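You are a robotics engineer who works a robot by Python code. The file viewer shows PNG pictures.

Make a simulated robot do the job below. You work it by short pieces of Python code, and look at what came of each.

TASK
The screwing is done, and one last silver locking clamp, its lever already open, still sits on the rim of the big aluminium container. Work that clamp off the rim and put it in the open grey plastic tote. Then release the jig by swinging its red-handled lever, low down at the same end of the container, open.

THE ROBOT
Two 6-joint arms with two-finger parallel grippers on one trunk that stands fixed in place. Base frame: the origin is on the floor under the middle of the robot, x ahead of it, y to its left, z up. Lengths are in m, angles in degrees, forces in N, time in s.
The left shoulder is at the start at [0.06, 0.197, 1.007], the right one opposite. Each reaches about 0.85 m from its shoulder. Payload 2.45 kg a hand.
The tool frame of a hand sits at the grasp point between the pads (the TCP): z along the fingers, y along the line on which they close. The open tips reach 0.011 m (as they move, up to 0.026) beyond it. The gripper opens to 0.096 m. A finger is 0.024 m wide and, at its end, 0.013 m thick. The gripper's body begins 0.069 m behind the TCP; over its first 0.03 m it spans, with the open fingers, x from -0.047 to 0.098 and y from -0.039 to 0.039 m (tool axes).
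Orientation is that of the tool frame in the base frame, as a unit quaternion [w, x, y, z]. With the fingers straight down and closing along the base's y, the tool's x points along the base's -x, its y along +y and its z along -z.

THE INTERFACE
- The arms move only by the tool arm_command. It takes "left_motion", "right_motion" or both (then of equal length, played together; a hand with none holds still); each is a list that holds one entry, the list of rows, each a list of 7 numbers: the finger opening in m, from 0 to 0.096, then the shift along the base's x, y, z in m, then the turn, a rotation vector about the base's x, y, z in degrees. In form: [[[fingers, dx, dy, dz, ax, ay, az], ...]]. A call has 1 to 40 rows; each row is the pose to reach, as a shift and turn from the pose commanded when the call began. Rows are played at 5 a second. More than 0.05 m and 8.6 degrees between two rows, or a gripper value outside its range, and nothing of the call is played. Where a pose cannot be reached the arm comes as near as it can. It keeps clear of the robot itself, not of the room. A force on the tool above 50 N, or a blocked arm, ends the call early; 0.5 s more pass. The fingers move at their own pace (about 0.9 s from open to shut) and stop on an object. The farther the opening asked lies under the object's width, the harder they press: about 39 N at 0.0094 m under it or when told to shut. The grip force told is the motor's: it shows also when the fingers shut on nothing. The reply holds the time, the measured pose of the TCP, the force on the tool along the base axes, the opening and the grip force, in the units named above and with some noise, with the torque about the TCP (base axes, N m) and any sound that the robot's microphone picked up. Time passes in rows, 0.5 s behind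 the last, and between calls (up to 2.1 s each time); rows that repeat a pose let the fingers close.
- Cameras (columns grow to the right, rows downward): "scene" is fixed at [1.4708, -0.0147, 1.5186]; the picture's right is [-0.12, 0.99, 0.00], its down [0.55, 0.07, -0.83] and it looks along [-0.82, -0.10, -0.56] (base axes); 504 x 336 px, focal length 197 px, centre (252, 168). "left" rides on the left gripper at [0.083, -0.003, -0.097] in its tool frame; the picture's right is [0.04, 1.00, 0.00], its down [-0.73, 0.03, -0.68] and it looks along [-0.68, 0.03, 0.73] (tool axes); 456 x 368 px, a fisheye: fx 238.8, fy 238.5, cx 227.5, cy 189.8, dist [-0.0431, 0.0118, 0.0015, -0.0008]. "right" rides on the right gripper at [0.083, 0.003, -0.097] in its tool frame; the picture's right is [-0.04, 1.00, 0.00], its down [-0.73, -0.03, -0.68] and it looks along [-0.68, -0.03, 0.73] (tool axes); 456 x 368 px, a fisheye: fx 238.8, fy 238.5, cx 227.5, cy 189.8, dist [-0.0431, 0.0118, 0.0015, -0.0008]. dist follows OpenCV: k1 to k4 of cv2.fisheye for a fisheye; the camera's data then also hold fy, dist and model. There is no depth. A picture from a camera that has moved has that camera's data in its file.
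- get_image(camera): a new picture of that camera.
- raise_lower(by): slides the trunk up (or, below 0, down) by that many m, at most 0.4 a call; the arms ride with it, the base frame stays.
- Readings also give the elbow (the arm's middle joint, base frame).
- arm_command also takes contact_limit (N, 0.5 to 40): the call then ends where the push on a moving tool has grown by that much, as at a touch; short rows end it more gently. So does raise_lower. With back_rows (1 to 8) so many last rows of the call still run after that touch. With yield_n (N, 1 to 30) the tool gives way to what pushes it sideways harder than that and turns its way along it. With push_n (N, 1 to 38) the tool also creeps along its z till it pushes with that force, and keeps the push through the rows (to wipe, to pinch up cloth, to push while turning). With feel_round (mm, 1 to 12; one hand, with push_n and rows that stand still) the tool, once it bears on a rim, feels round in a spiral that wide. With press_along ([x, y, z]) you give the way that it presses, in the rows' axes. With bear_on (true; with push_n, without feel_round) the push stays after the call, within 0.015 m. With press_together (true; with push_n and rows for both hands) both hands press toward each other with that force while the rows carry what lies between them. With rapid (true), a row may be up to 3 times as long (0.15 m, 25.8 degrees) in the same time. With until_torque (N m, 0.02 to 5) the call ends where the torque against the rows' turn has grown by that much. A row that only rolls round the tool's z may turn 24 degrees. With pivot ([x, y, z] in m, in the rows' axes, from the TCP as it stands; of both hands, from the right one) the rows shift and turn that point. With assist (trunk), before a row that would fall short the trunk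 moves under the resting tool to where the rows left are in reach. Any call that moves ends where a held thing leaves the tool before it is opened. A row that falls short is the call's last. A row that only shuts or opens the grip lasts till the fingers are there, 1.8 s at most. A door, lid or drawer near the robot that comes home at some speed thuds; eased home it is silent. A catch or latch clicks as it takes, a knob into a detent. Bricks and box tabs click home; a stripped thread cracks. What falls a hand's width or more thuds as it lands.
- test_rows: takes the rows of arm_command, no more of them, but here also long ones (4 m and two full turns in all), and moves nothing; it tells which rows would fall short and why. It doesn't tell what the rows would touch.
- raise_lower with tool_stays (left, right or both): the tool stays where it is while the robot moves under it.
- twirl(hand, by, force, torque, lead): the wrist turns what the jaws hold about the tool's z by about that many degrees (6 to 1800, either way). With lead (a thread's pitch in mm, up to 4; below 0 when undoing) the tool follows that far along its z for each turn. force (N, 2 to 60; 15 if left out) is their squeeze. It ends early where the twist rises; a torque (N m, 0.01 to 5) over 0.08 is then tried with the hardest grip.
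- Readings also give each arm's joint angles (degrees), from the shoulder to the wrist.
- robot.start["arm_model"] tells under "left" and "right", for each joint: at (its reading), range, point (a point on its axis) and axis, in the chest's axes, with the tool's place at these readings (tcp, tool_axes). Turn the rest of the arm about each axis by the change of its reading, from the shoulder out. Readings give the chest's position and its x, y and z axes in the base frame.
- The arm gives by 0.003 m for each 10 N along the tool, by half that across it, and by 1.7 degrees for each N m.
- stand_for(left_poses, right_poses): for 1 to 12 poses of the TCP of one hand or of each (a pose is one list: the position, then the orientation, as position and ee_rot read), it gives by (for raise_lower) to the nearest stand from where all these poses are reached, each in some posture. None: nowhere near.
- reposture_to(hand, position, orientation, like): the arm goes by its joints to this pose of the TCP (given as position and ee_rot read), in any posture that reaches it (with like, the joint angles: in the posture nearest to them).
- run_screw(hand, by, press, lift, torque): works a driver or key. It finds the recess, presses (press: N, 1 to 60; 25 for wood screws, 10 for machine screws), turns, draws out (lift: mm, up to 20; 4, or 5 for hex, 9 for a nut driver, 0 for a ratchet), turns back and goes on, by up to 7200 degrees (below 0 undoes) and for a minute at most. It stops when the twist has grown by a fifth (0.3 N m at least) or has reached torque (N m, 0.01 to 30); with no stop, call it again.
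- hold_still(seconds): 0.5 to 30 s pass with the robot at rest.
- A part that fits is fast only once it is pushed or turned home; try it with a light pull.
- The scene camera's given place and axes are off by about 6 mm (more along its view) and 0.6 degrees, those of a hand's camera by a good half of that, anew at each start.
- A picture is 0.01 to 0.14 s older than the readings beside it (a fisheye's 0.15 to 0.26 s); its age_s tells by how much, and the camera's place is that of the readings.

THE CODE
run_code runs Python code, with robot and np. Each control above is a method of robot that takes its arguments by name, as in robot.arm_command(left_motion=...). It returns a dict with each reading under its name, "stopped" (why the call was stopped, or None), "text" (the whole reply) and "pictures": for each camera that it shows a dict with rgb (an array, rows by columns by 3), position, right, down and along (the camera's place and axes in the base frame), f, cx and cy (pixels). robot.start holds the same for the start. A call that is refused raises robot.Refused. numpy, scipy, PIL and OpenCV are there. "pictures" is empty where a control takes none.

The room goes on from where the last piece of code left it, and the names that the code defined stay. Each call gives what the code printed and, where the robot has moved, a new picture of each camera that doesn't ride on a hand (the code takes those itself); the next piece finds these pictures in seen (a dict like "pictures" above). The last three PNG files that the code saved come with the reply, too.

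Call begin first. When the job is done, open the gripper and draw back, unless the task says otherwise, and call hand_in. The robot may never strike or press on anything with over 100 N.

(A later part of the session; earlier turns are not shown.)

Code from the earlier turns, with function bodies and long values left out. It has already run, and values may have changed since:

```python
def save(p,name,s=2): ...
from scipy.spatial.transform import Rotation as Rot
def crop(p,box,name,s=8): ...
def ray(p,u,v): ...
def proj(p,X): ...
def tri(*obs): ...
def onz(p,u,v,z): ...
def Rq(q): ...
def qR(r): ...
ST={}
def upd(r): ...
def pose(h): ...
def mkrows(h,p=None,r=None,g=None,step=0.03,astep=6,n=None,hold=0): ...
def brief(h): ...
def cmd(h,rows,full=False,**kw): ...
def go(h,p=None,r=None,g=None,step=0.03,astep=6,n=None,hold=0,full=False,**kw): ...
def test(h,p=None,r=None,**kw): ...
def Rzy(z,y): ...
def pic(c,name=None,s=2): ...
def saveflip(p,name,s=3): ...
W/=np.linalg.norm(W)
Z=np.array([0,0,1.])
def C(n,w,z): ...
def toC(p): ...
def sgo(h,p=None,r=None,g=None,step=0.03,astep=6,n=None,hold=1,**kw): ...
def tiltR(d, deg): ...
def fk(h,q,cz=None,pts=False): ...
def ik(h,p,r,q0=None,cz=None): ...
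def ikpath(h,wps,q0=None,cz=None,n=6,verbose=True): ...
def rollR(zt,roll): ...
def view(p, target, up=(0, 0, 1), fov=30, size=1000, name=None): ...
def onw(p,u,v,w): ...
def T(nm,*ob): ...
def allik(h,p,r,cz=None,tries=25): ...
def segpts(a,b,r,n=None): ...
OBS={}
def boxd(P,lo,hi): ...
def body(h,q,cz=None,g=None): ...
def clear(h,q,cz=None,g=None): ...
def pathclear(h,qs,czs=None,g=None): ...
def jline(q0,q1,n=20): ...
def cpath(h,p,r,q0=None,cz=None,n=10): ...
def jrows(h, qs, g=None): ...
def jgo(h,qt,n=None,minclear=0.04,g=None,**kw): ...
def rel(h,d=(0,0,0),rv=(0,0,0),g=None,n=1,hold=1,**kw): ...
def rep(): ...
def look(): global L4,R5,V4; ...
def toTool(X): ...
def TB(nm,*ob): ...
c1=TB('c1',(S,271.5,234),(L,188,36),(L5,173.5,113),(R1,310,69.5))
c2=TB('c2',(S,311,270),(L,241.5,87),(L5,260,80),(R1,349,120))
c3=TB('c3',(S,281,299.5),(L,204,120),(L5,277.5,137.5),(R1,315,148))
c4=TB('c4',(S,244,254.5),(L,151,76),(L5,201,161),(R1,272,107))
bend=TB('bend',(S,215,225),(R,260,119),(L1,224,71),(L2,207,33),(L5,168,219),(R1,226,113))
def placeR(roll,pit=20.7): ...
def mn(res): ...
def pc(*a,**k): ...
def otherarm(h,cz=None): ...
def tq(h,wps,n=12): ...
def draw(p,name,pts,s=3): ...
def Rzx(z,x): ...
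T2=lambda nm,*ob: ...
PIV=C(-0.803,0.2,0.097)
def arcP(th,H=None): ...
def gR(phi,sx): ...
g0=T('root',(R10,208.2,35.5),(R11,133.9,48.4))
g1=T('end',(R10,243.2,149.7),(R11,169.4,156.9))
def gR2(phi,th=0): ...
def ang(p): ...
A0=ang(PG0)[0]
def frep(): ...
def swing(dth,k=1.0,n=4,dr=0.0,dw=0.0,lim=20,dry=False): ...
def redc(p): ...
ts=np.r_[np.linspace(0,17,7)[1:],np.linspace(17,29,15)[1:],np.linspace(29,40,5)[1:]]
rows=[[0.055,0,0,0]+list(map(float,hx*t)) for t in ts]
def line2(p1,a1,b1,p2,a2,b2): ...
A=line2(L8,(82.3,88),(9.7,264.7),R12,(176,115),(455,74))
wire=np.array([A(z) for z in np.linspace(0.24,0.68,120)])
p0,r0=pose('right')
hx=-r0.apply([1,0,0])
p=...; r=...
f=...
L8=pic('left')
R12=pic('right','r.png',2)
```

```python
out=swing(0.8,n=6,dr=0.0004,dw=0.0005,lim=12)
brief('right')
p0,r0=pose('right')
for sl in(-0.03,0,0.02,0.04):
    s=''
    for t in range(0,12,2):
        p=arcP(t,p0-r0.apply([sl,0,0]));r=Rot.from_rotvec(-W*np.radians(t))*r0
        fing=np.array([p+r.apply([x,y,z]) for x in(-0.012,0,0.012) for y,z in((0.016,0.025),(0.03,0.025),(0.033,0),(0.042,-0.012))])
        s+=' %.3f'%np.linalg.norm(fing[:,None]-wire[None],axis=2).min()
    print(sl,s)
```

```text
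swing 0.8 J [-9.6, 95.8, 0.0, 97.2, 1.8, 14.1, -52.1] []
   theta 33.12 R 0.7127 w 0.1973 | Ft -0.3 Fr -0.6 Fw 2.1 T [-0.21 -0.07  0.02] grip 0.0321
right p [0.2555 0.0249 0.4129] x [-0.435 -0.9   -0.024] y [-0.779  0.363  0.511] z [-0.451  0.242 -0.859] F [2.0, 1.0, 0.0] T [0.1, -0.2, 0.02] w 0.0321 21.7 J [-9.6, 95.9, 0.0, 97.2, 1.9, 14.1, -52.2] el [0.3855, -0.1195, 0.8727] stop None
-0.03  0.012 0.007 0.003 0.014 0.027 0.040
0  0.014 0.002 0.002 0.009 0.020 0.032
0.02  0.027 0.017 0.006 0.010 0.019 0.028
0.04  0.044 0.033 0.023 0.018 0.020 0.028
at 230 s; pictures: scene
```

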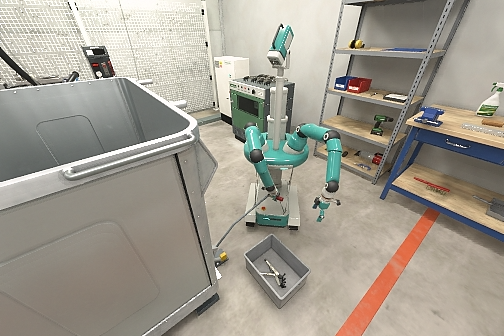

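```python
hx=-r0.apply([1,0,0])
for tl in(0,8,15):
    sl=0.04;rows=[];pn=p0+hx*sl;rn=Rot.from_rotvec(hx*np.radians(tl))*r0
    wp=[(p0+hx*sl*t,Rot.from_rotvec(hx*np.radians(tl*t))*r0) for t in np.linspace(0,1,11)[1:]]
    wp+=[(arcP(t,pn),Rot.from_rotvec(-W*np.radians(t))*rn) for t in np.arange(1,11,1)]
    for p,r in wp: rows.append([0.03]+list(map(float,p-p0))+list(map(float,(r*r0.inv()).as_rotvec(degrees=True))))
    print(tl,robot.test_rows(right_motion=[rows])['text'][:300])
    q=np.array(ST['right_joint angles'])
    for i,(p,r) in enumerate(wp):
        q,e=ik('right',p,r,q)
        fing=np.array([p+r.apply([x,y,z]) for x in(-0.012,0,0.012) for y,z in((0.016,0.025),(0.03,0.025),(0.033,0),(0.042,-0.012))])
        if i>=9 and i%2==1: print('    ',i+1,q.round(0),round(e,3),'wire %.3f'%np.linalg.norm(fing[:,None]-wire[None],axis=2).min())
```

```text
0 right hand would fall short: row 16, 17, 18, 19, 20 (row 16: the arm would meet the robot's body; short by 0.014 m and 1.0 degrees; no clear posture reaches the last pose from here; it does with the tool turned by [12.0, -6.0, -6.0] degrees about the base axes; with assist the robot looks for a plac
     10 [-15.  98.   0.  90.   9.  20. -54.] 0.0 wire 0.044
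     12 [-16. 102.   0.  87.   6.  18. -50.] 0.0 wire 0.033
     14 [-18. 106.   0.  83.   2.  16. -45.] 0.0 wire 0.023
     16 [-19. 110.   0.  78.  -2.  16. -39.] 0.0 wire 0.018
     18 [-20. 115.   0.  73.  -7.  16. -33.] 0.0 wire 0.020
     20 [-21. 118.   0.  70. -13.  14. -25.] 0.007 wire 0.028
8 right hand would fall short: row 18, 19, 20 (row 18: the arm would meet the robot's body; short by 0.005 m and 0.0 degrees; no clear posture reaches the last pose from here; with assist the robot looks for a place from which the rows are in reach)
     10 [-11. 100.   0.  83.  13.  31. -60.] 0.0 wire 0.046
     12 [-13. 104.   0.  80.  12.  29. -58.] 0.0 wire 0.035
     14 [-14. 108.   0.  76.  10.  27. -55.] 0.0 wire 0.025
     16 [-15. 112.   0.  72.   8.  26. -52.] 0.0 wire 0.020
     18 [-16. 117.   0.  66.   5.  26. -48.] 0.0 wire 0.022
     20 [-17. 118.   0.  68.   2.  21. -44.] 0.014 wire 0.029
15 right hand would fall short: row 18, 19, 20 (row 18: joint 2 at its end (1 is at the shoulder); short by 0.004 m and 0.0 degrees; the last pose is in reach with the trunk moved by -0.05 m; with assist the robot looks for a place from which the rows are in reach)
     10 [ -9. 103.   0.  76.  14.  41. -63.] 0.0 wire 0.047
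     12 [-10. 107.   0.  73.  13.  39. -61.] 0.0 wire 0.036
     14 [-11. 111.   0.  69.  12.  37. -59.] 0.0 wire 0.027
     16 [-11. 115.   0.  64.  11.  36. -57.] 0.0 wire 0.022
     18 [-12. 118.   0.  62.   9.  33. -55.] 0.006 wire 0.024
     20 [-13. 118.   0.  66.   8.  26. -53.] 0.023 wire 0.031
at 230 s; pictures: scene
```

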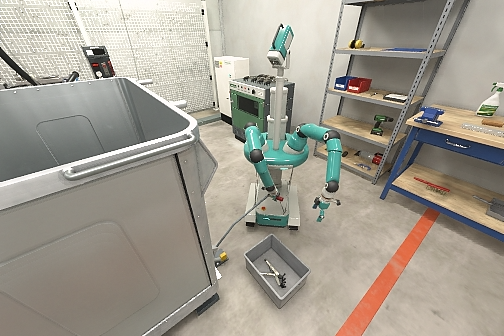

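```python
rel('right',g=0.039,hold=3);frep()
Ra=pic('right');print(redc(R12),redc(Ra))
p0,r0=pose('right');hx=-r0.apply([1,0,0])
rel('right',hx*0.04,rv=hx*10,g=0.043,n=10,contact_limit=6);frep()
R12=pic('right');p,r=pose('right');draw(R12,'r.png',[p+r.apply([x,0,0]) for x in(-0.023,0,0.03,0.06,0.1)],2)
L8=pic('left');view(L8,p,fov=45,name='v.png');
```

```text
right p [0.2571 0.0253 0.4134] x [-0.435 -0.9   -0.024] y [-0.779  0.363  0.511] z [-0.451  0.242 -0.859] F [-0.6, -0.2, 0.1] T [0.0, 0.02, 0.0] w 0.0382 0.1 J [-9.7, 95.9, 0.0, 97.1, 1.7, 14.1, -51.9] el [0.3832, -0.1206, 0.8756] stop None
  > right joints allow a turn about the tool's z of: [220.0, -120.0]
   theta 33.05 R 0.7122 w 0.1987 | Ft 0.2 Fr 0.0 Fw -0.8 T [ 0.03 -0.01 -0.01] grip 0.0382
(np.float64(231.1), np.float64(152.7), 11206) (np.float64(231.2), np.float64(154.4), 11774)
right p [0.2731 0.0614 0.4131] x [-0.436 -0.9   -0.018] y [-0.684  0.318  0.657] z [-0.585  0.299 -0.754] F [-0.4, 0.4, -0.1] T [0.0, -0.04, 0.01] w 0.0426 0.1 J [-10.6, 100.9, 0.0, 80.9, 13.4, 34.1, -61.0] el [0.3765, -0.109, 0.8511] stop None
  > right joints allow a turn about the tool's z of: [230.0, -110.0]
   theta 33.57 R 0.7245 w 0.2354 | Ft 0.4 Fr -0.4 Fw -0.9 T [-0.04 -0.01 -0.01] grip 0.0426
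at 236 s; pictures: scene, r.png, v.png
```

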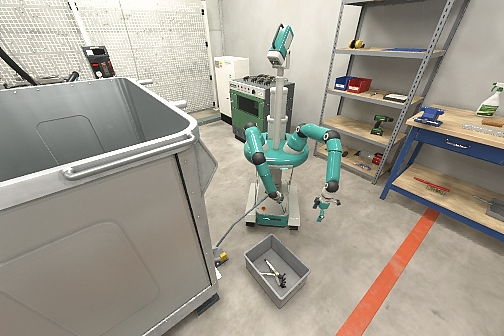

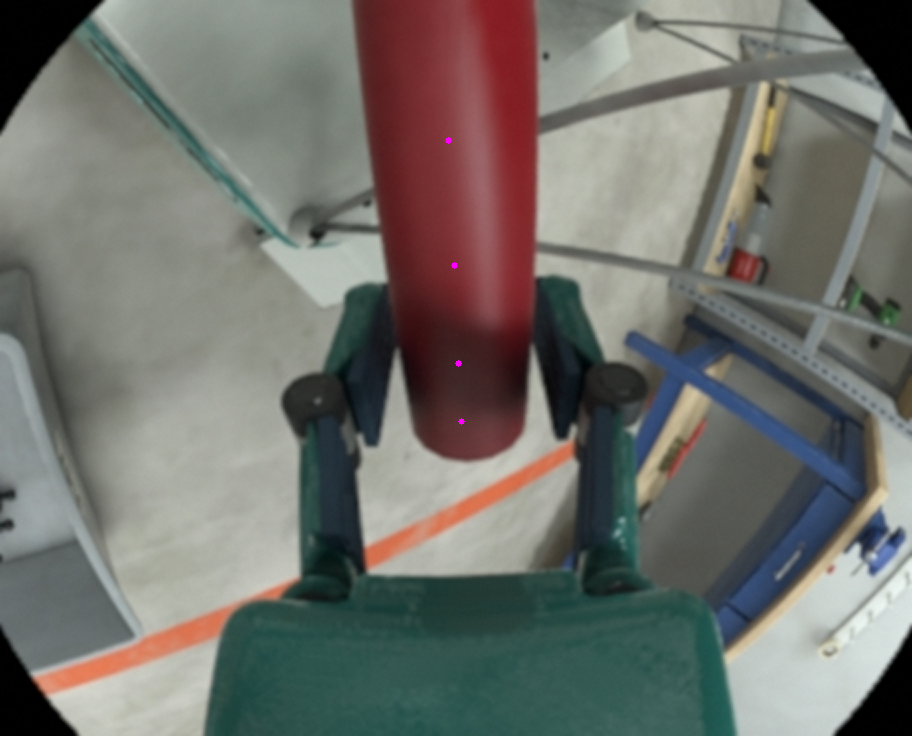

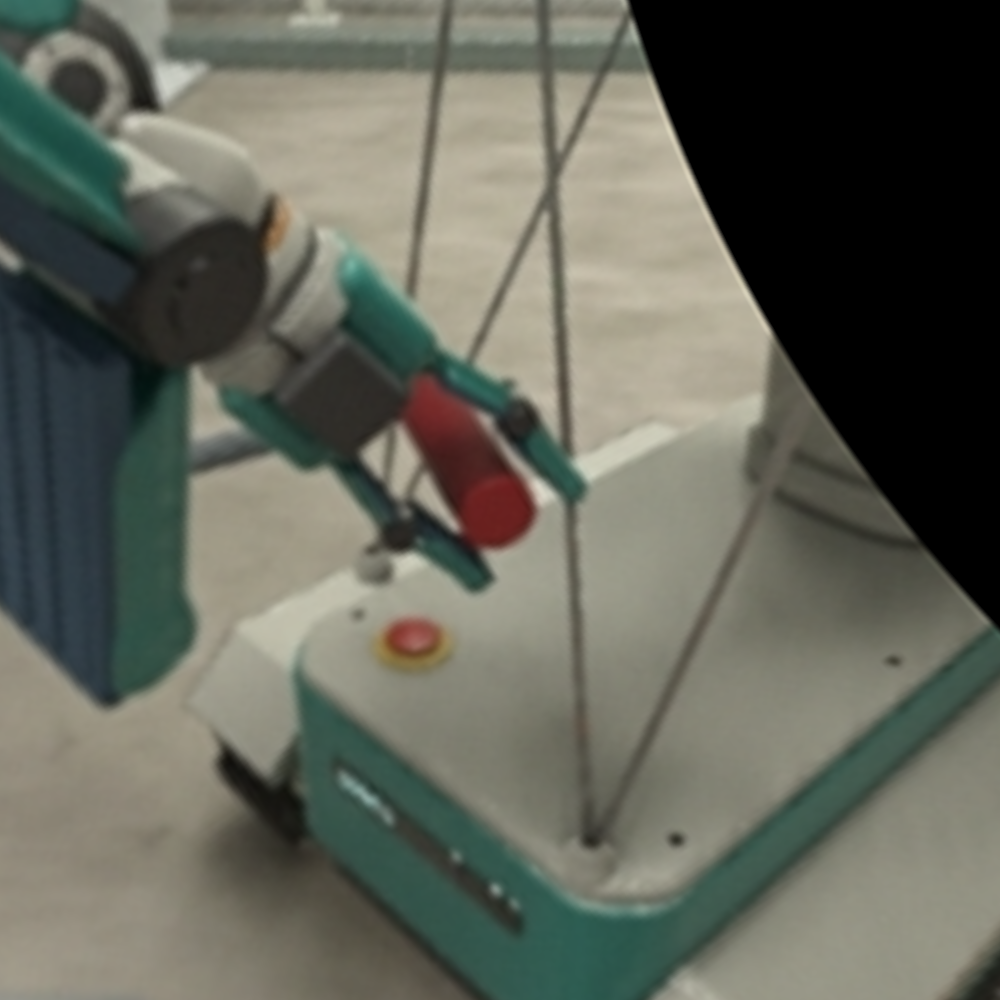

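```python
B=line2(L8,(82.3,88),(16.3,133),R12,(170,114),(455,165.5))
A2=line2(L8,(82.3,88),(9.7,264.7),R12,(184,97),(428,29))
print([B(z).round(3) for z in(0.24,0.3,0.4,0.5,0.68)]);print([A2(z).round(3) for z in(0.24,0.3,0.4,0.5,0.68)])
wires=np.array([L_(z) for L_ in (A,A2,B) for z in np.linspace(0.24,0.68,120)])
rel('right',g=0.027,hold=4);f=frep()
p0,r0=pose('right');A0+= (ang(p0)[0]-A0)-33.1
for t in range(0,9,1):
    p=arcP(t,p0);r=Rot.from_rotvec(-W*np.radians(t))*r0
    fing=np.array([p+r.apply([x,y,z]) for x in(-0.012,0,0.012) for y,z in((0.016,0.025),(0.03,0.025),(0.033,0),(0.042,-0.012))])
    hd=np.array([p+r.apply([x,0,0]) for x in np.linspace(-0.023,0.103,20)])
    print(33+t,'finger-wire %.3f handle-wire %.3f'%(np.linalg.norm(fing[:,None]-wires[None],axis=2).min(),np.linalg.norm(hd[:,None]-wires[None],axis=2).min()-0.017))
```

```text
angle 77.49560159171826
angle 65.24274878714714
[array([0.25 , 0.105, 0.24 ]), array([0.223, 0.111, 0.3  ]), array([0.179, 0.122, 0.4  ]), array([0.135, 0.132, 0.5  ]), array([0.055, 0.151, 0.68 ])]
[array([0.252, 0.099, 0.24 ]), array([0.234, 0.074, 0.3  ]), array([0.204, 0.033, 0.4  ]), array([ 0.174, -0.009,  0.5  ]), array([ 0.12 , -0.084,  0.68 ])]
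right p [0.2727 0.0615 0.4129] x [-0.437 -0.899 -0.02 ] y [-0.684  0.318  0.656] z [-0.584  0.3   -0.754] F [-1.8, 0.2, -0.1] T [-0.09, -0.31, 0.08] w 0.0328 22.4 J [-10.6, 100.9, 0.0, 80.9, 13.5, 34.0, -61.2] el [0.3765, -0.109, 0.8511] stop None
  > right joints allow a turn about the tool's z of: [230.0, -110.0]
   theta 33.60 R 0.7248 w 0.2355 | Ft 0.7 Fr 1.1 Fw -1.5 T [-0.1  -0.28  0.01] grip 0.0328
33 finger-wire 0.046 handle-wire 0.033
34 finger-wire 0.040 handle-wire 0.027
35 finger-wire 0.035 handle-wire 0.021
36 finger-wire 0.030 handle-wire 0.016
37 finger-wire 0.026 handle-wire 0.010
38 finger-wire 0.023 handle-wire 0.005
39 finger-wire 0.015 handle-wire -0.000
40 finger-wire 0.007 handle-wire -0.005
41 finger-wire 0.003 handle-wire -0.010
at 238 s; pictures: scene
```

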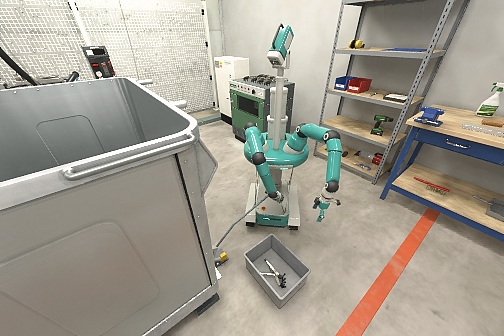

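```python
for i in range(4):
    out=swing(1.0,n=5,dr=float(np.clip(f[1]*0.00012,-0.002,0.002)),dw=float(np.clip(f[2]*0.0001,-0.002,0.002)),lim=10)
    if out is None: break
    stp,f=out
    if stp or abs(f[0])>6 or abs(f[1])>12 or abs(f[2])>12: break
brief('right')
L8=pic('left');view(L8,C(-0.74,0.14,0.17),fov=25,name='v.png');view(L8,pose('right')[0],fov=45,name='v2.png');R12=pic('right','r.png',2)
```

```text
swing 1.0 J [-11.1, 102.5, 0.0, 79.8, 13.1, 32.8, -60.4] []
   theta 33.91 R 0.7253 w 0.2361 | Ft 0.5 Fr 4.1 Fw 3.8 T [ 0.13 -0.15  0.01] grip 0.0328
swing 1.0 J [-11.7, 104.4, 0.0, 78.3, 12.5, 31.7, -59.3] []
   theta 34.97 R 0.7250 w 0.2352 | Ft -0.6 Fr -0.3 Fw 3.6 T [0.09 0.18 0.09] grip 0.0328
swing 1.0 J [-12.3, 106.4, 0.0, 76.5, 11.9, 30.9, -58.1] []
   theta 35.96 R 0.7249 w 0.2359 | Ft 0.4 Fr -0.9 Fw -1.5 T [-0.05 -0.31 -0.08] grip 0.0328
swing 1.0 J [-12.9, 108.3, 0.0, 74.6, 11.1, 30.3, -56.8] []
   theta 36.95 R 0.7256 w 0.2361 | Ft -1.6 Fr -2.8 Fw -2.5 T [ 0.09 -0.28 -0.12] grip 0.0328
right p [0.2585 0.0764 0.3686] x [-0.433 -0.901 -0.002] y [-0.717  0.343  0.607] z [-0.547  0.264 -0.794] F [0.5, -4.0, 0.5] T [-0.26, -0.14, -0.12] w 0.0328 22.6 J [-12.8, 108.4, 0.0, 74.5, 11.1, 30.3, -56.8] el [0.3601, -0.0838, 0.8199] stop None
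at 246 s; pictures: scene, v.png, v2.png, r.png
```

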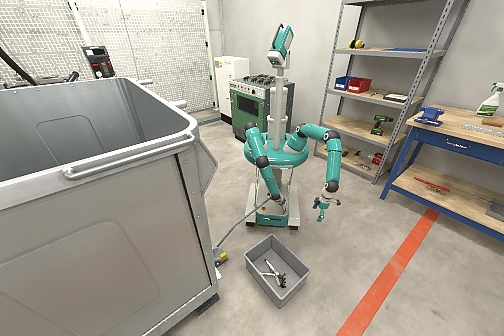

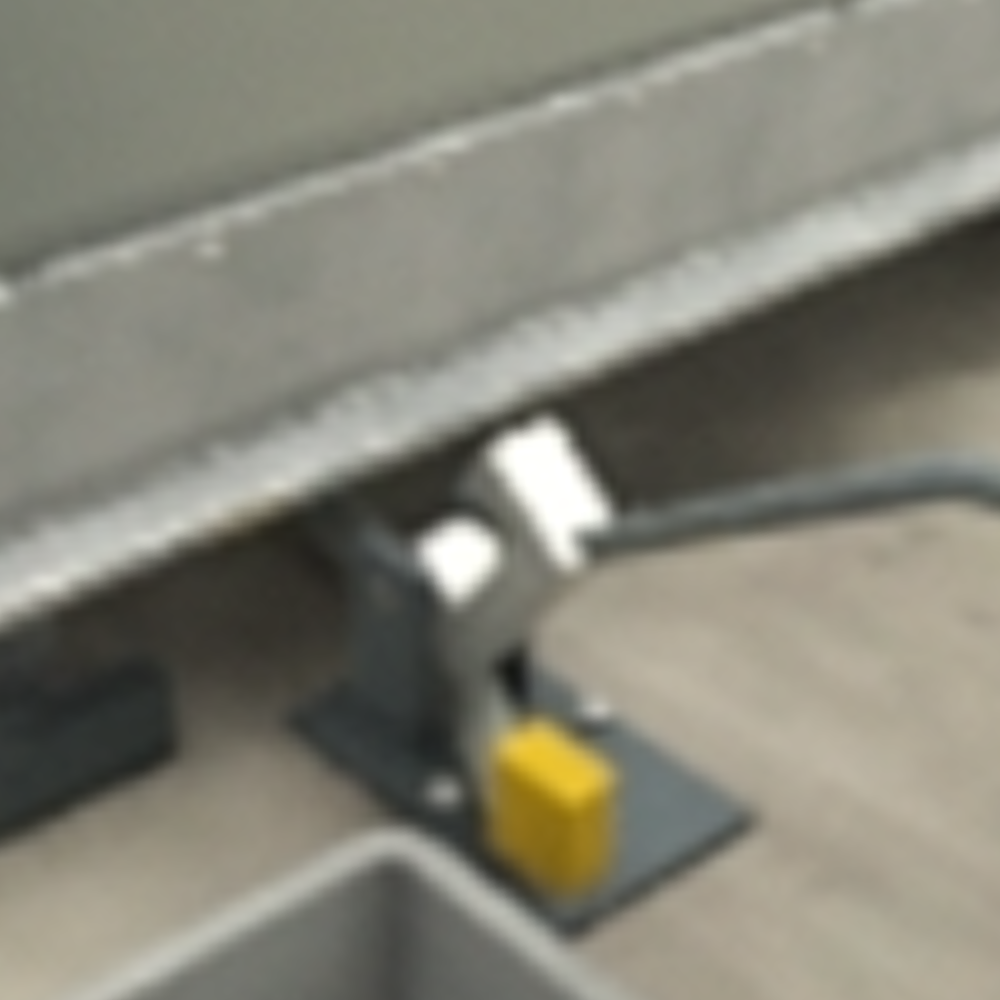

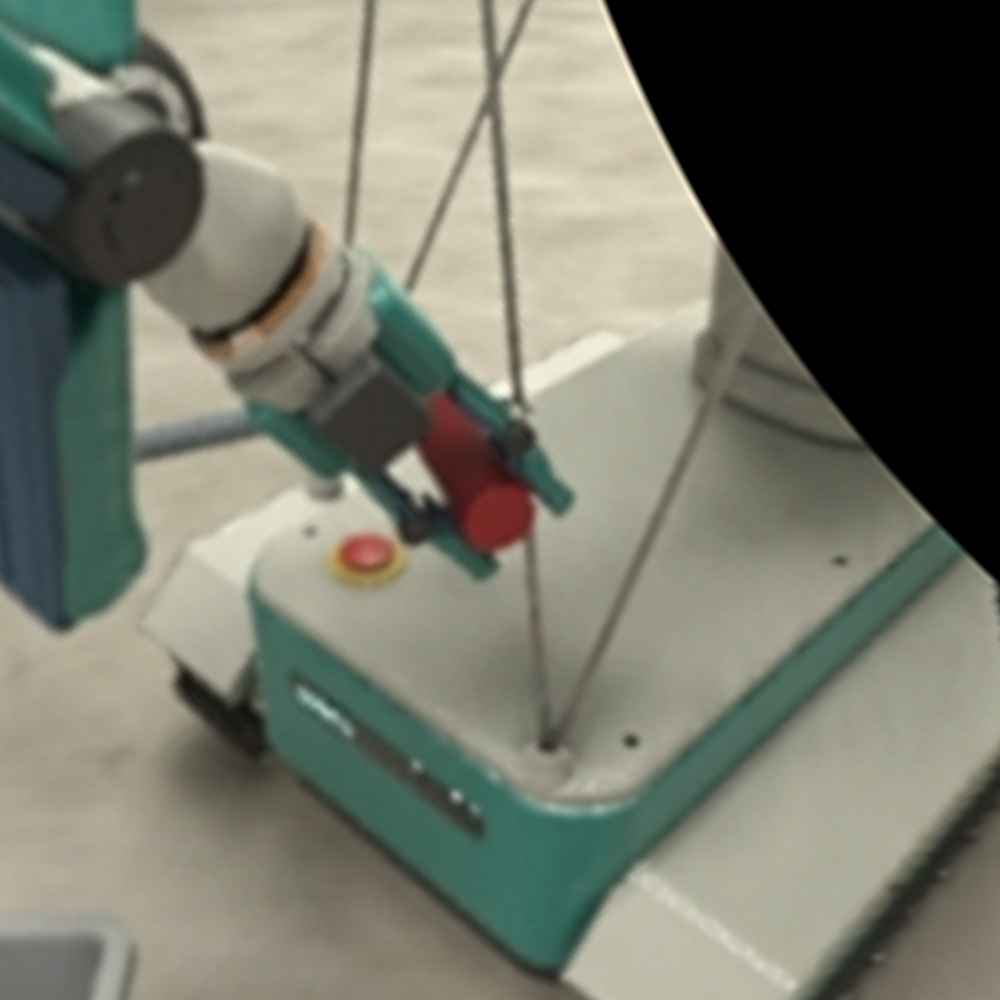

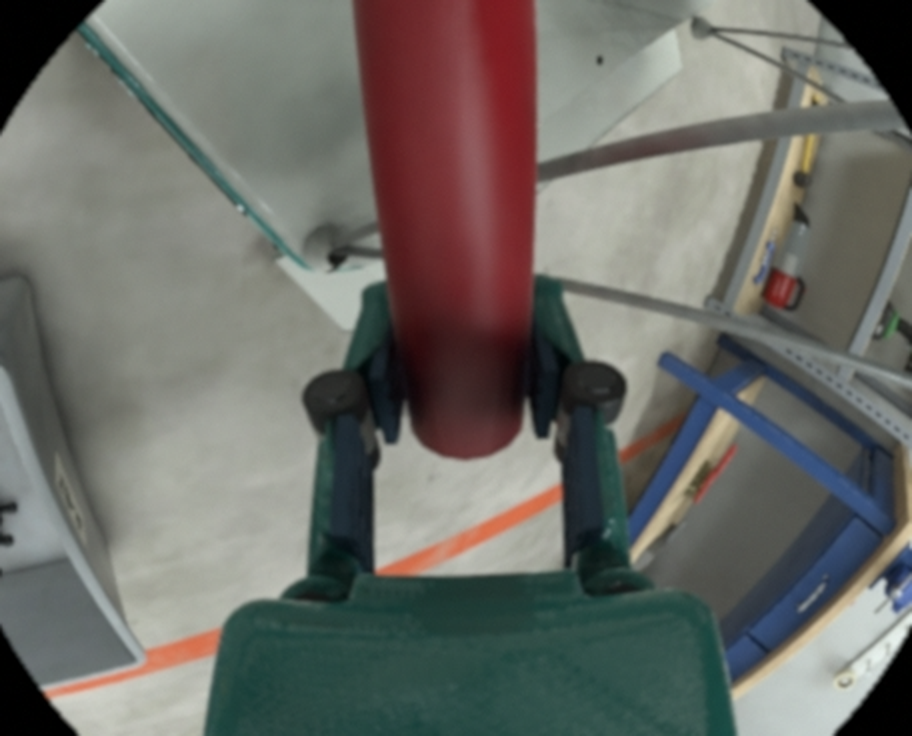

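```python
p0,r0=pose('right');hx=-r0.apply([1,0,0])
rl=tiltR([-hx[0],-hx[1],0],45);cam=p0+0.31*hx;pl=cam-rl.apply([0.083,-0.003,-0.097]);print(pl)
qs=cpath('left',pl,rl);otherarm('left');print(pc('left',qs));OBS.pop('other')
test('left',pl,rl)
```

```text
[0.3403 0.2398 0.3593]
  cpath end q [  42.   95.    0.   63.    5.   49. -158.] err 0.0000 jump 8
{'other': (0.137, 'fing', 10)}
every row is in reach
at 246 s; pictures: scene
```

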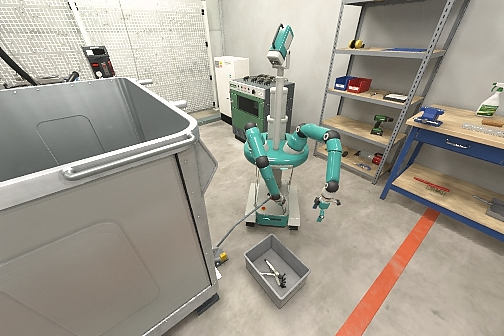

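```python
sgo('left',pl,rl,step=0.025,astep=5)
L9=pic('left','l.png',2);V10=view(L9,pose('right')[0],fov=36,name='v.png');frep()
```

```text
left p [0.3391 0.2395 0.3585] x [ 0.304  0.638 -0.708] y [ 0.903 -0.43  -0.001] z [-0.305 -0.638 -0.707] F [0.1, 0.4, 0.0] T [-0.03, 0.01, -0.03] w 0.0957 0.0 J [41.9, 94.8, 0.0, 64.3, 4.7, 48.7, -157.9] el [0.3057, 0.384, 0.7866] stop None
  > left joints allow a turn about the tool's z of: [10.0, -330.0]
   theta 36.94 R 0.7252 w 0.2362 | Ft -1.1 Fr -1.4 Fw -0.8 T [-0.23  0.08 -0.01] grip 0.0328
at 251 s; pictures: scene, l.png, v.png
```

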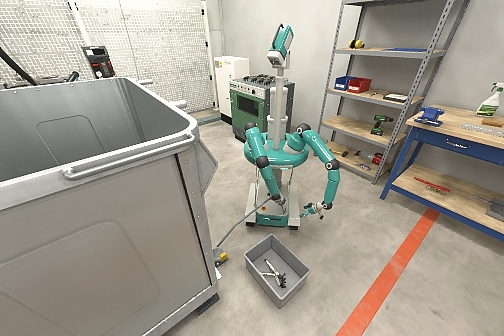

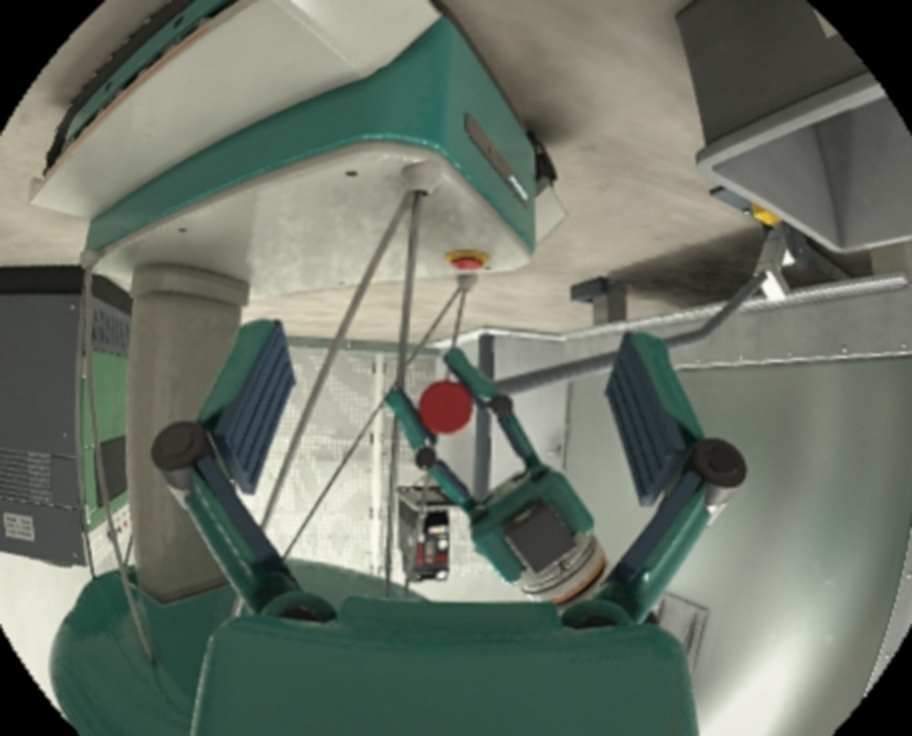

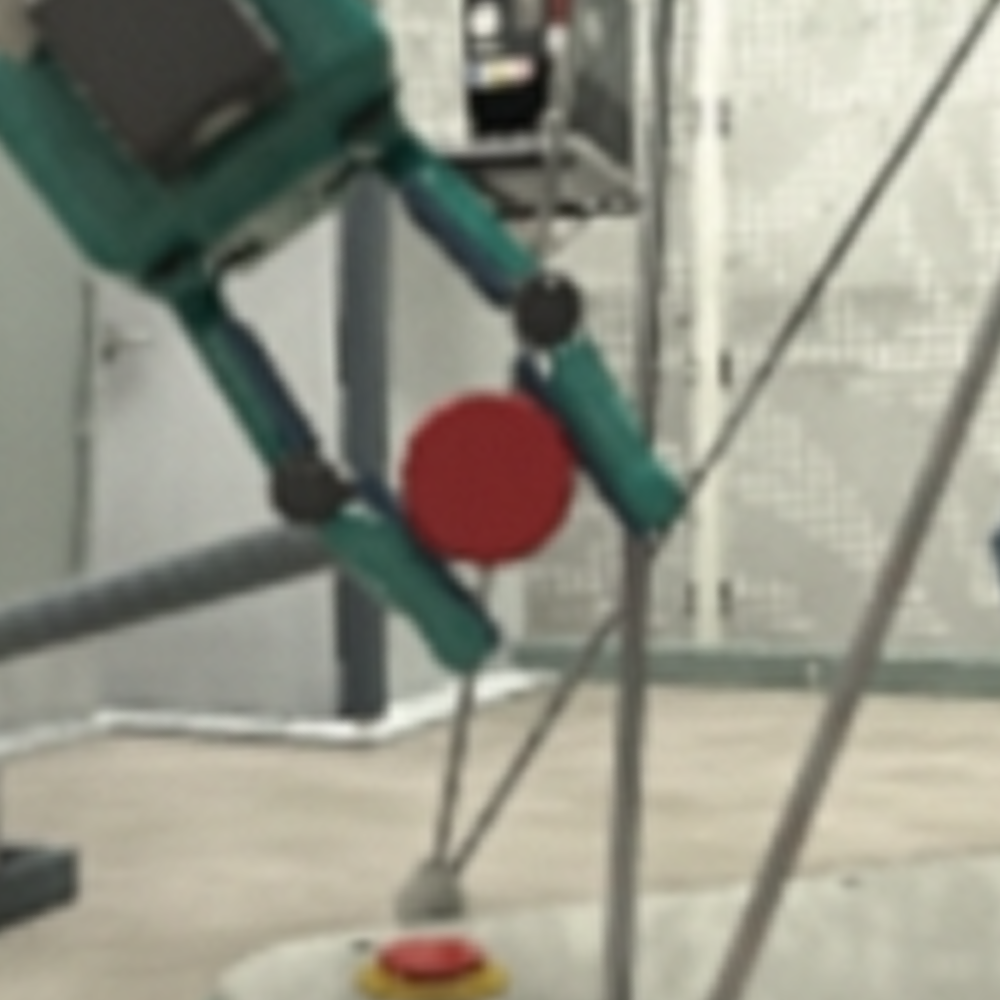

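```python
for i in range(2):
    out=swing(1.0,n=5,dr=float(np.clip(f[1]*0.00012,-0.002,0.002)),dw=float(np.clip(f[2]*0.0001,-0.002,0.002)),lim=8)
    if out is None: break
    stp,f=out
    if stp or abs(f[0])>5 or abs(f[1])>12 or abs(f[2])>12: break
L9=pic('left');V10=view(L9,pose('right')[0],fov=36,name='v.png');R12=pic('right','r.png',2)
```

```text
swing 1.0 J [-13.4, 110.5, 0.0, 72.4, 10.2, 29.6, -55.3] []
   theta 38.01 R 0.7254 w 0.2353 | Ft -0.0 Fr 1.3 Fw 4.1 T [-0.12 -0.08 -0.13] grip 0.0328
swing 1.0 J [-14.0, 112.6, 0.0, 70.1, 9.1, 29.2, -53.7] []
   theta 38.96 R 0.7246 w 0.2362 | Ft 0.8 Fr 0.1 Fw 2.8 T [0.01 0.16 0.01] grip 0.0328
at 255 s; pictures: scene, v.png, r.png
```

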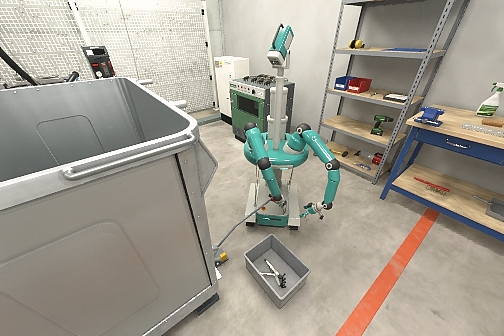

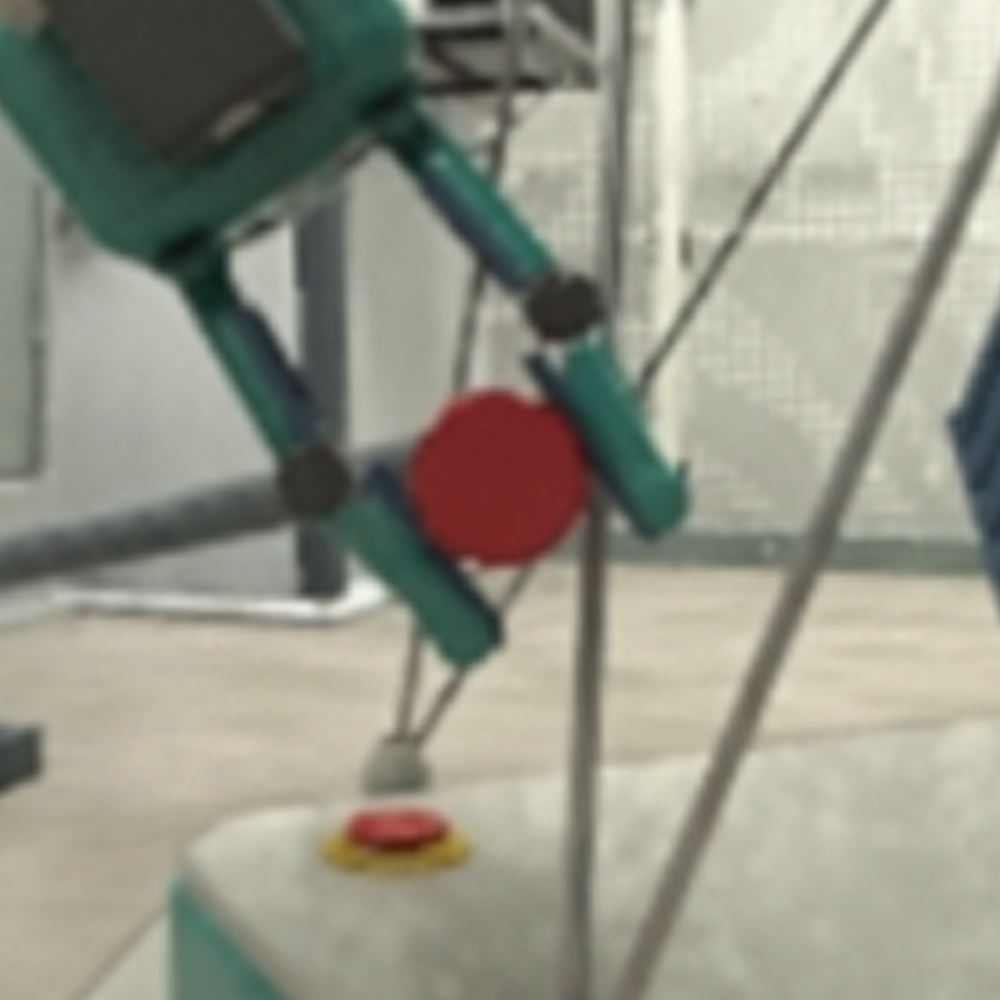

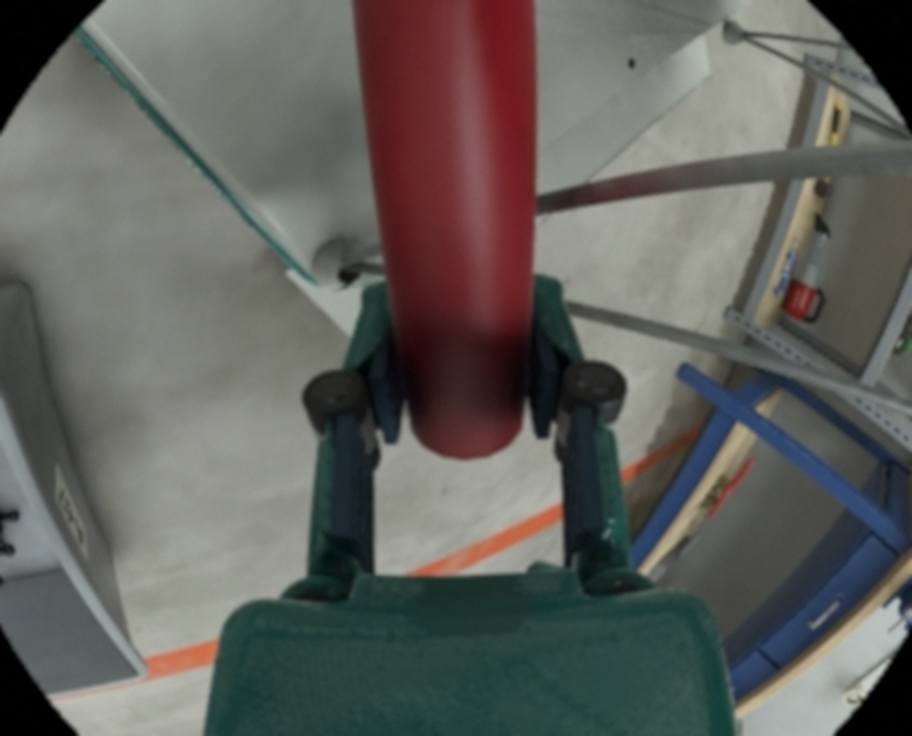

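```python
out=swing(1.3,n=10,dr=0.0,dw=0.0003,lim=7)
L9=pic('left');V10=view(L9,pose('right')[0],fov=36,name='v.png');R12=pic('right','r.png',2)
```

```text
swing 1.3 J [-14.4, 114.9, 0.0, 67.4, 8.1, 28.9, -52.2] ["stopped in row 10 (right hand): the force on the tool changed by as much as was asked; the commanded pose now lies on the row's line, as far along as the tool got"]
   theta 40.02 R 0.7262 w 0.2355 | Ft -1.9 Fr 1.0 Fw -1.3 T [-0.02 -0.29 -0.12] grip 0.0328
at 258 s; pictures: scene, v.png, r.png
```

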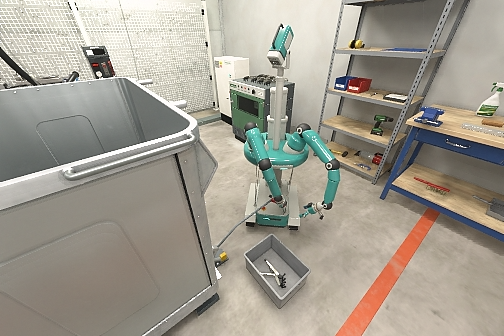

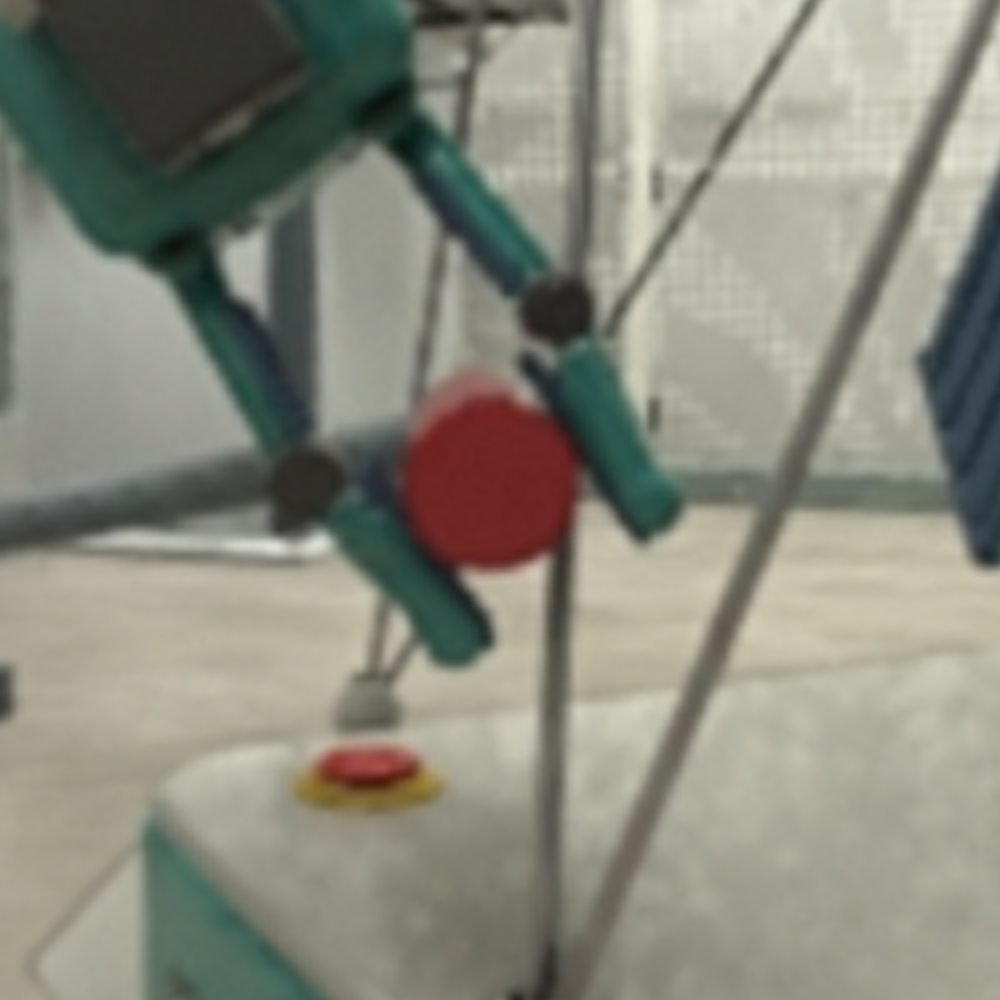

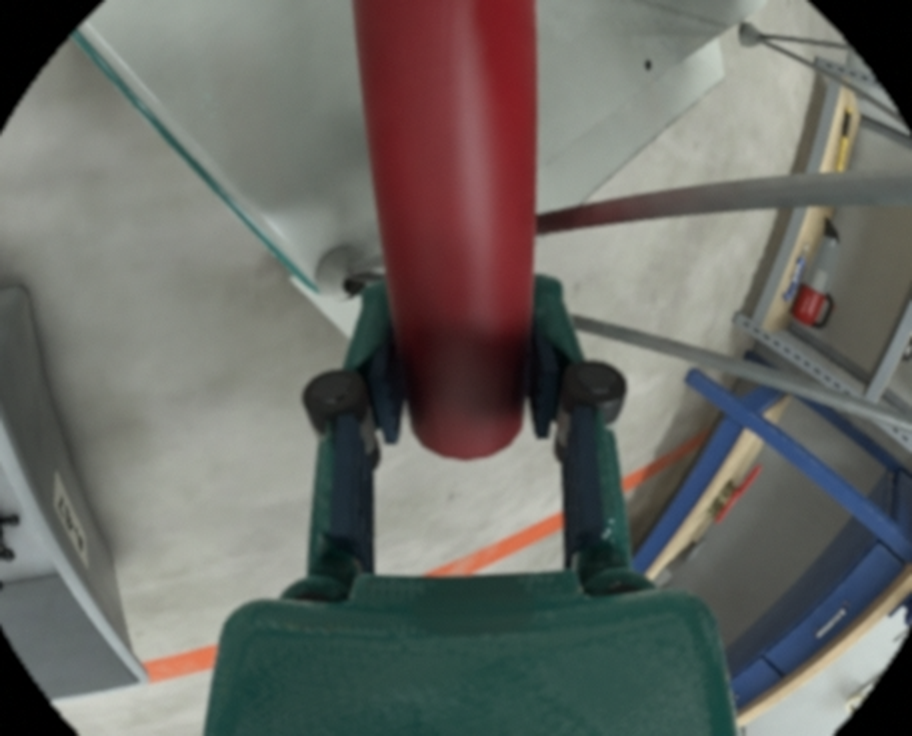

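```python
out=swing(0.3,n=6,lim=7)
L9=pic('left');V10=view(L9,pose('right')[0],fov=36,name='v.png')
```

```text
swing 0.3 J [-14.6, 114.9, 0.0, 67.6, 7.9, 28.7, -51.9] ["stopped in row 4 (right hand): the force on the tool changed by as much as was asked; the commanded pose now lies on the row's line, as far along as the tool got"]
   theta 40.03 R 0.7262 w 0.2356 | Ft -2.2 Fr 2.9 Fw 0.4 T [-0.09  0.23  0.08] grip 0.0328
at 259 s; pictures: scene, v.png
```

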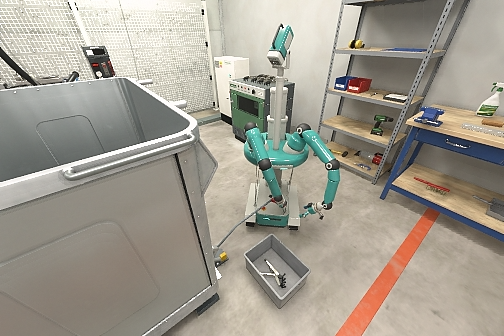

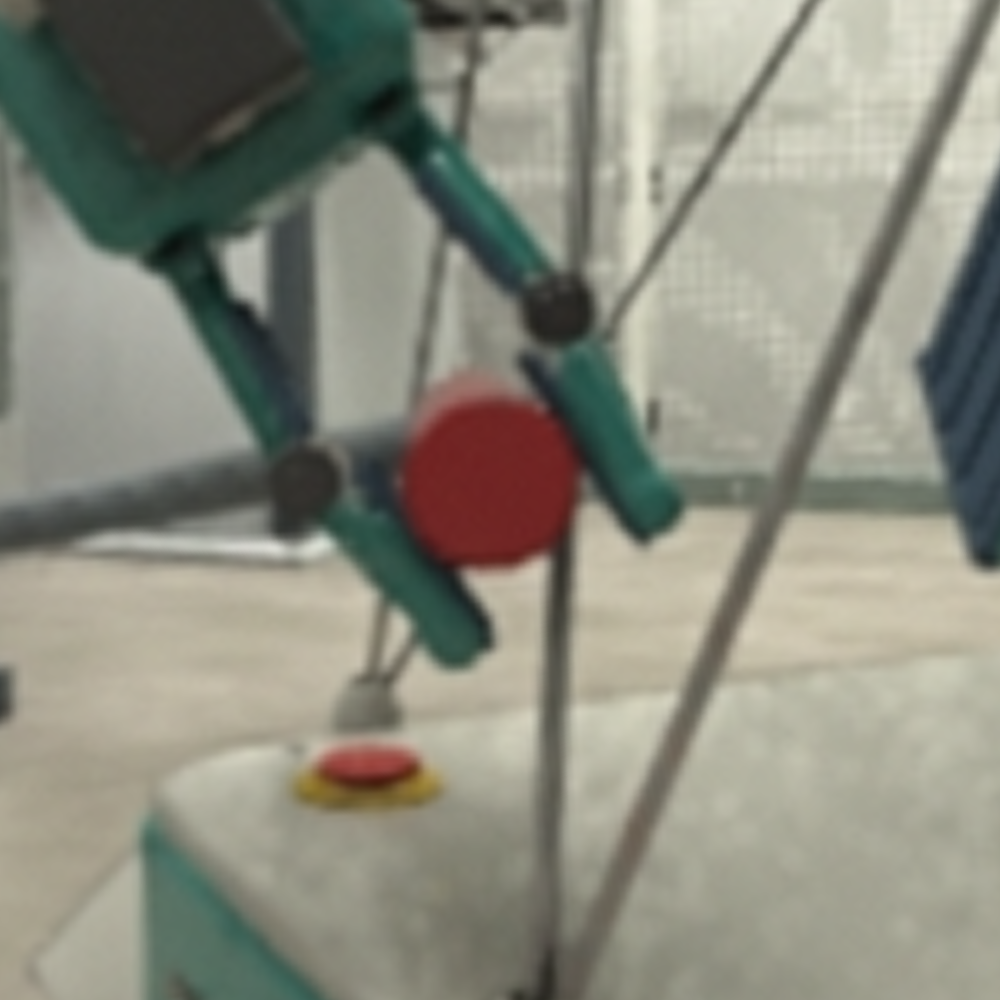

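```python
rel('right',g=0.040,hold=3);frep()
p0,r0=pose('right');zt=r0.apply([0,0,1])
sgo('right',p0-0.06*zt,r0,step=0.006,contact_limit=5)
L10=pic('left');view(L10,p0,fov=36,name='v.png')
print(redc.__name__,proj(L9,p0),proj(L10,p0))
```

```text
right p [0.2516 0.086  0.3298] x [-0.435 -0.9    0.014] y [-0.739  0.366  0.565] z [-0.514  0.235 -0.825] F [-0.4, 0.6, 0.6] T [0.0, 0.02, 0.01] w 0.0406 0.1 J [-14.4, 115.2, 0.0, 66.7, 7.7, 29.3, -51.8] el [0.3384, -0.0681, 0.782] stop None
  > right joints allow a turn about the tool's z of: [220.0, -120.0]
   theta 40.12 R 0.7231 w 0.2381 | Ft 0.5 Fr -0.4 Fw -0.4 T [-0.02  0.01  0.01] grip 0.0406
right p [0.2814 0.0716 0.3824] x [-0.435 -0.9    0.014] y [-0.739  0.366  0.565] z [-0.514  0.235 -0.825] F [-1.1, -0.6, 0.1] T [-0.04, 0.0, 0.01] w 0.0406 0.1 J [-13.8, 105.4, 0.0, 75.5, 6.9, 30.3, -51.5] el [0.3628, -0.0847, 0.8341] stop None
  > right joints allow a turn about the tool's z of: [220.0, -120.0]
redc [212.981  170.0539] [212.915  170.0911]
at 265 s; pictures: scene, v.png
```

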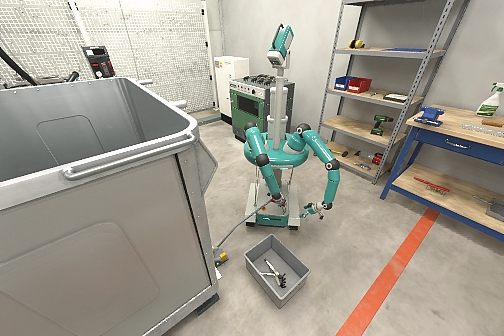

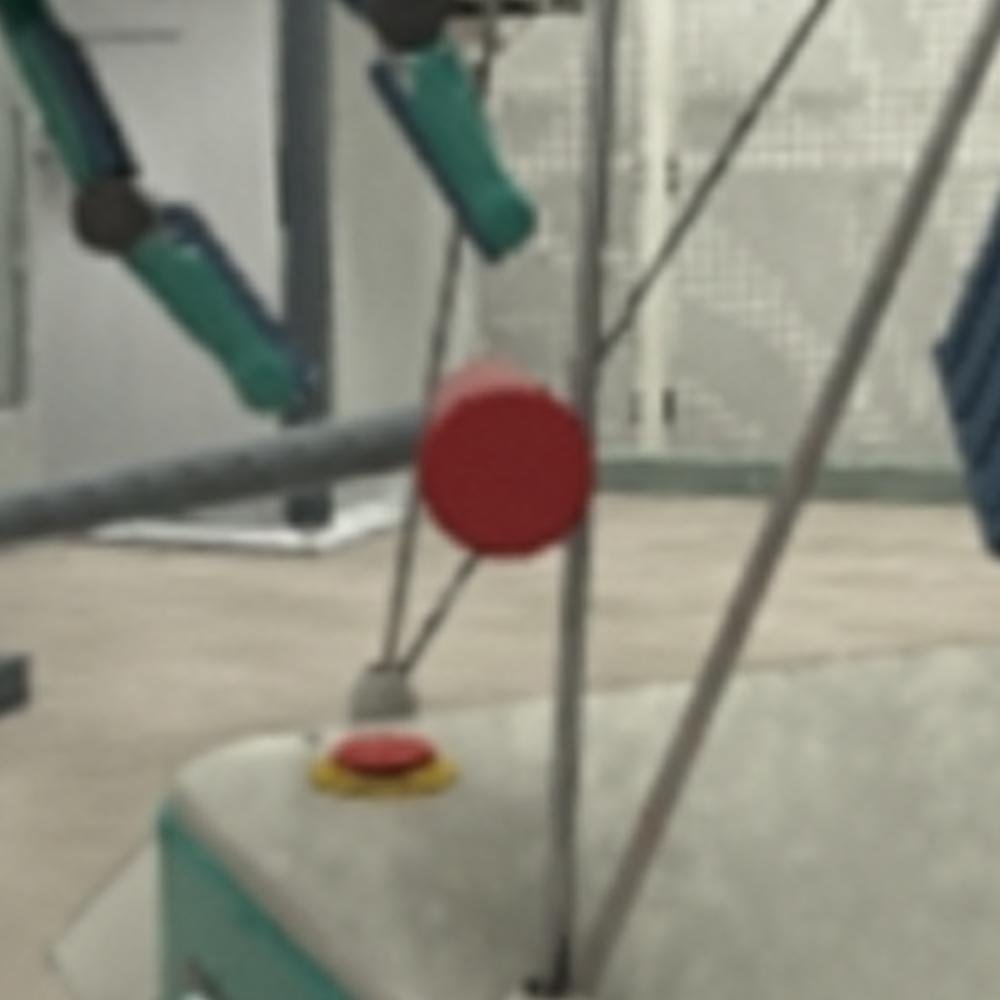

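```python
Rl=Rot.from_rotvec(-W*np.radians(40));mv=lambda X:PIV+Rl.apply(X-PIV)
OBS['red']=np.array(segpts(mv(g0),mv(g1),0.018)+segpts(mv(g0),mv(bend),0.012)+segpts(mv(bend),C(-0.72,0.12,0.15),0.012))
sgo('left',[0.58,0.30,0.60],tiltR([0.05,-1,0],78),step=0.025,astep=5)
p1,r1=pose('right')
sgo('right',p1-0.05*zt+0.02*Z,r1,step=0.012)
qs=cpath('right',[0.42,-0.10,0.70],r1);print(pc('right',qs))
sgo('right',[0.42,-0.10,0.70],r1,g=0.096,step=0.025)
upd(robot.hold_still(seconds=3))
L11=pic('left','l.png',3);S2=pic('scene','s.png',3)
view(L11,C(-0.74,0.14,0.17),fov=25,name='v.png')
print('tote corners now/then',[ (proj(S2,c).round(1)) for c in (c1,c2,c3,c4)])
```

```text
left p [0.5802 0.3    0.6001] x [-0.053  0.977 -0.208] y [0.999 0.054 0.   ] z [ 0.011 -0.208 -0.978] F [0.1, -0.2, -0.4] T [0.03, 0.02, 0.02] w 0.0957 0.0 J [18.7, 62.5, 0.0, 70.6, -10.6, 44.3, -98.2] el [0.3588, 0.3342, 1.0019] stop None
  > left joints allow a turn about the tool's z of: [70.0, -270.0]
right p [0.3056 0.0592 0.4404] x [-0.434 -0.901  0.016] y [-0.741  0.367  0.563] z [-0.513  0.232 -0.827] F [-0.5, -0.4, 0.0] T [-0.04, 0.0, -0.01] w 0.0406 0.1 J [-14.4, 94.8, 0.0, 84.2, 7.0, 32.1, -51.1] el [0.3784, -0.0985, 0.8899] stop None
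  > right joints allow a turn about the tool's z of: [220.0, -120.0]
  cpath end q [ -3.  54.   0.  94.  -2.  64. -54.] err 0.0000 jump 5
{'red': (0.082, 'fing', 0)}
right p [ 0.4207 -0.099   0.6998] x [-0.433 -0.901  0.014] y [-0.74   0.364  0.565] z [-0.514  0.235 -0.825] F [0.0, 0.4, -0.7] T [-0.03, 0.06, 0.0] w 0.096 0.2 J [-3.7, 53.4, 0.0, 93.7, -1.9, 63.9, -53.5] el [0.3462, -0.2373, 1.0878] stop None
  > right joints allow a turn about the tool's z of: [220.0, -120.0]
tote corners now/then [array([270.4, 235. ]), array([308.6, 271. ]), array([280.2, 298.7]), array([243.5, 254.6])]
at 276 s; pictures: scene, l.png, s.png, v.png
```

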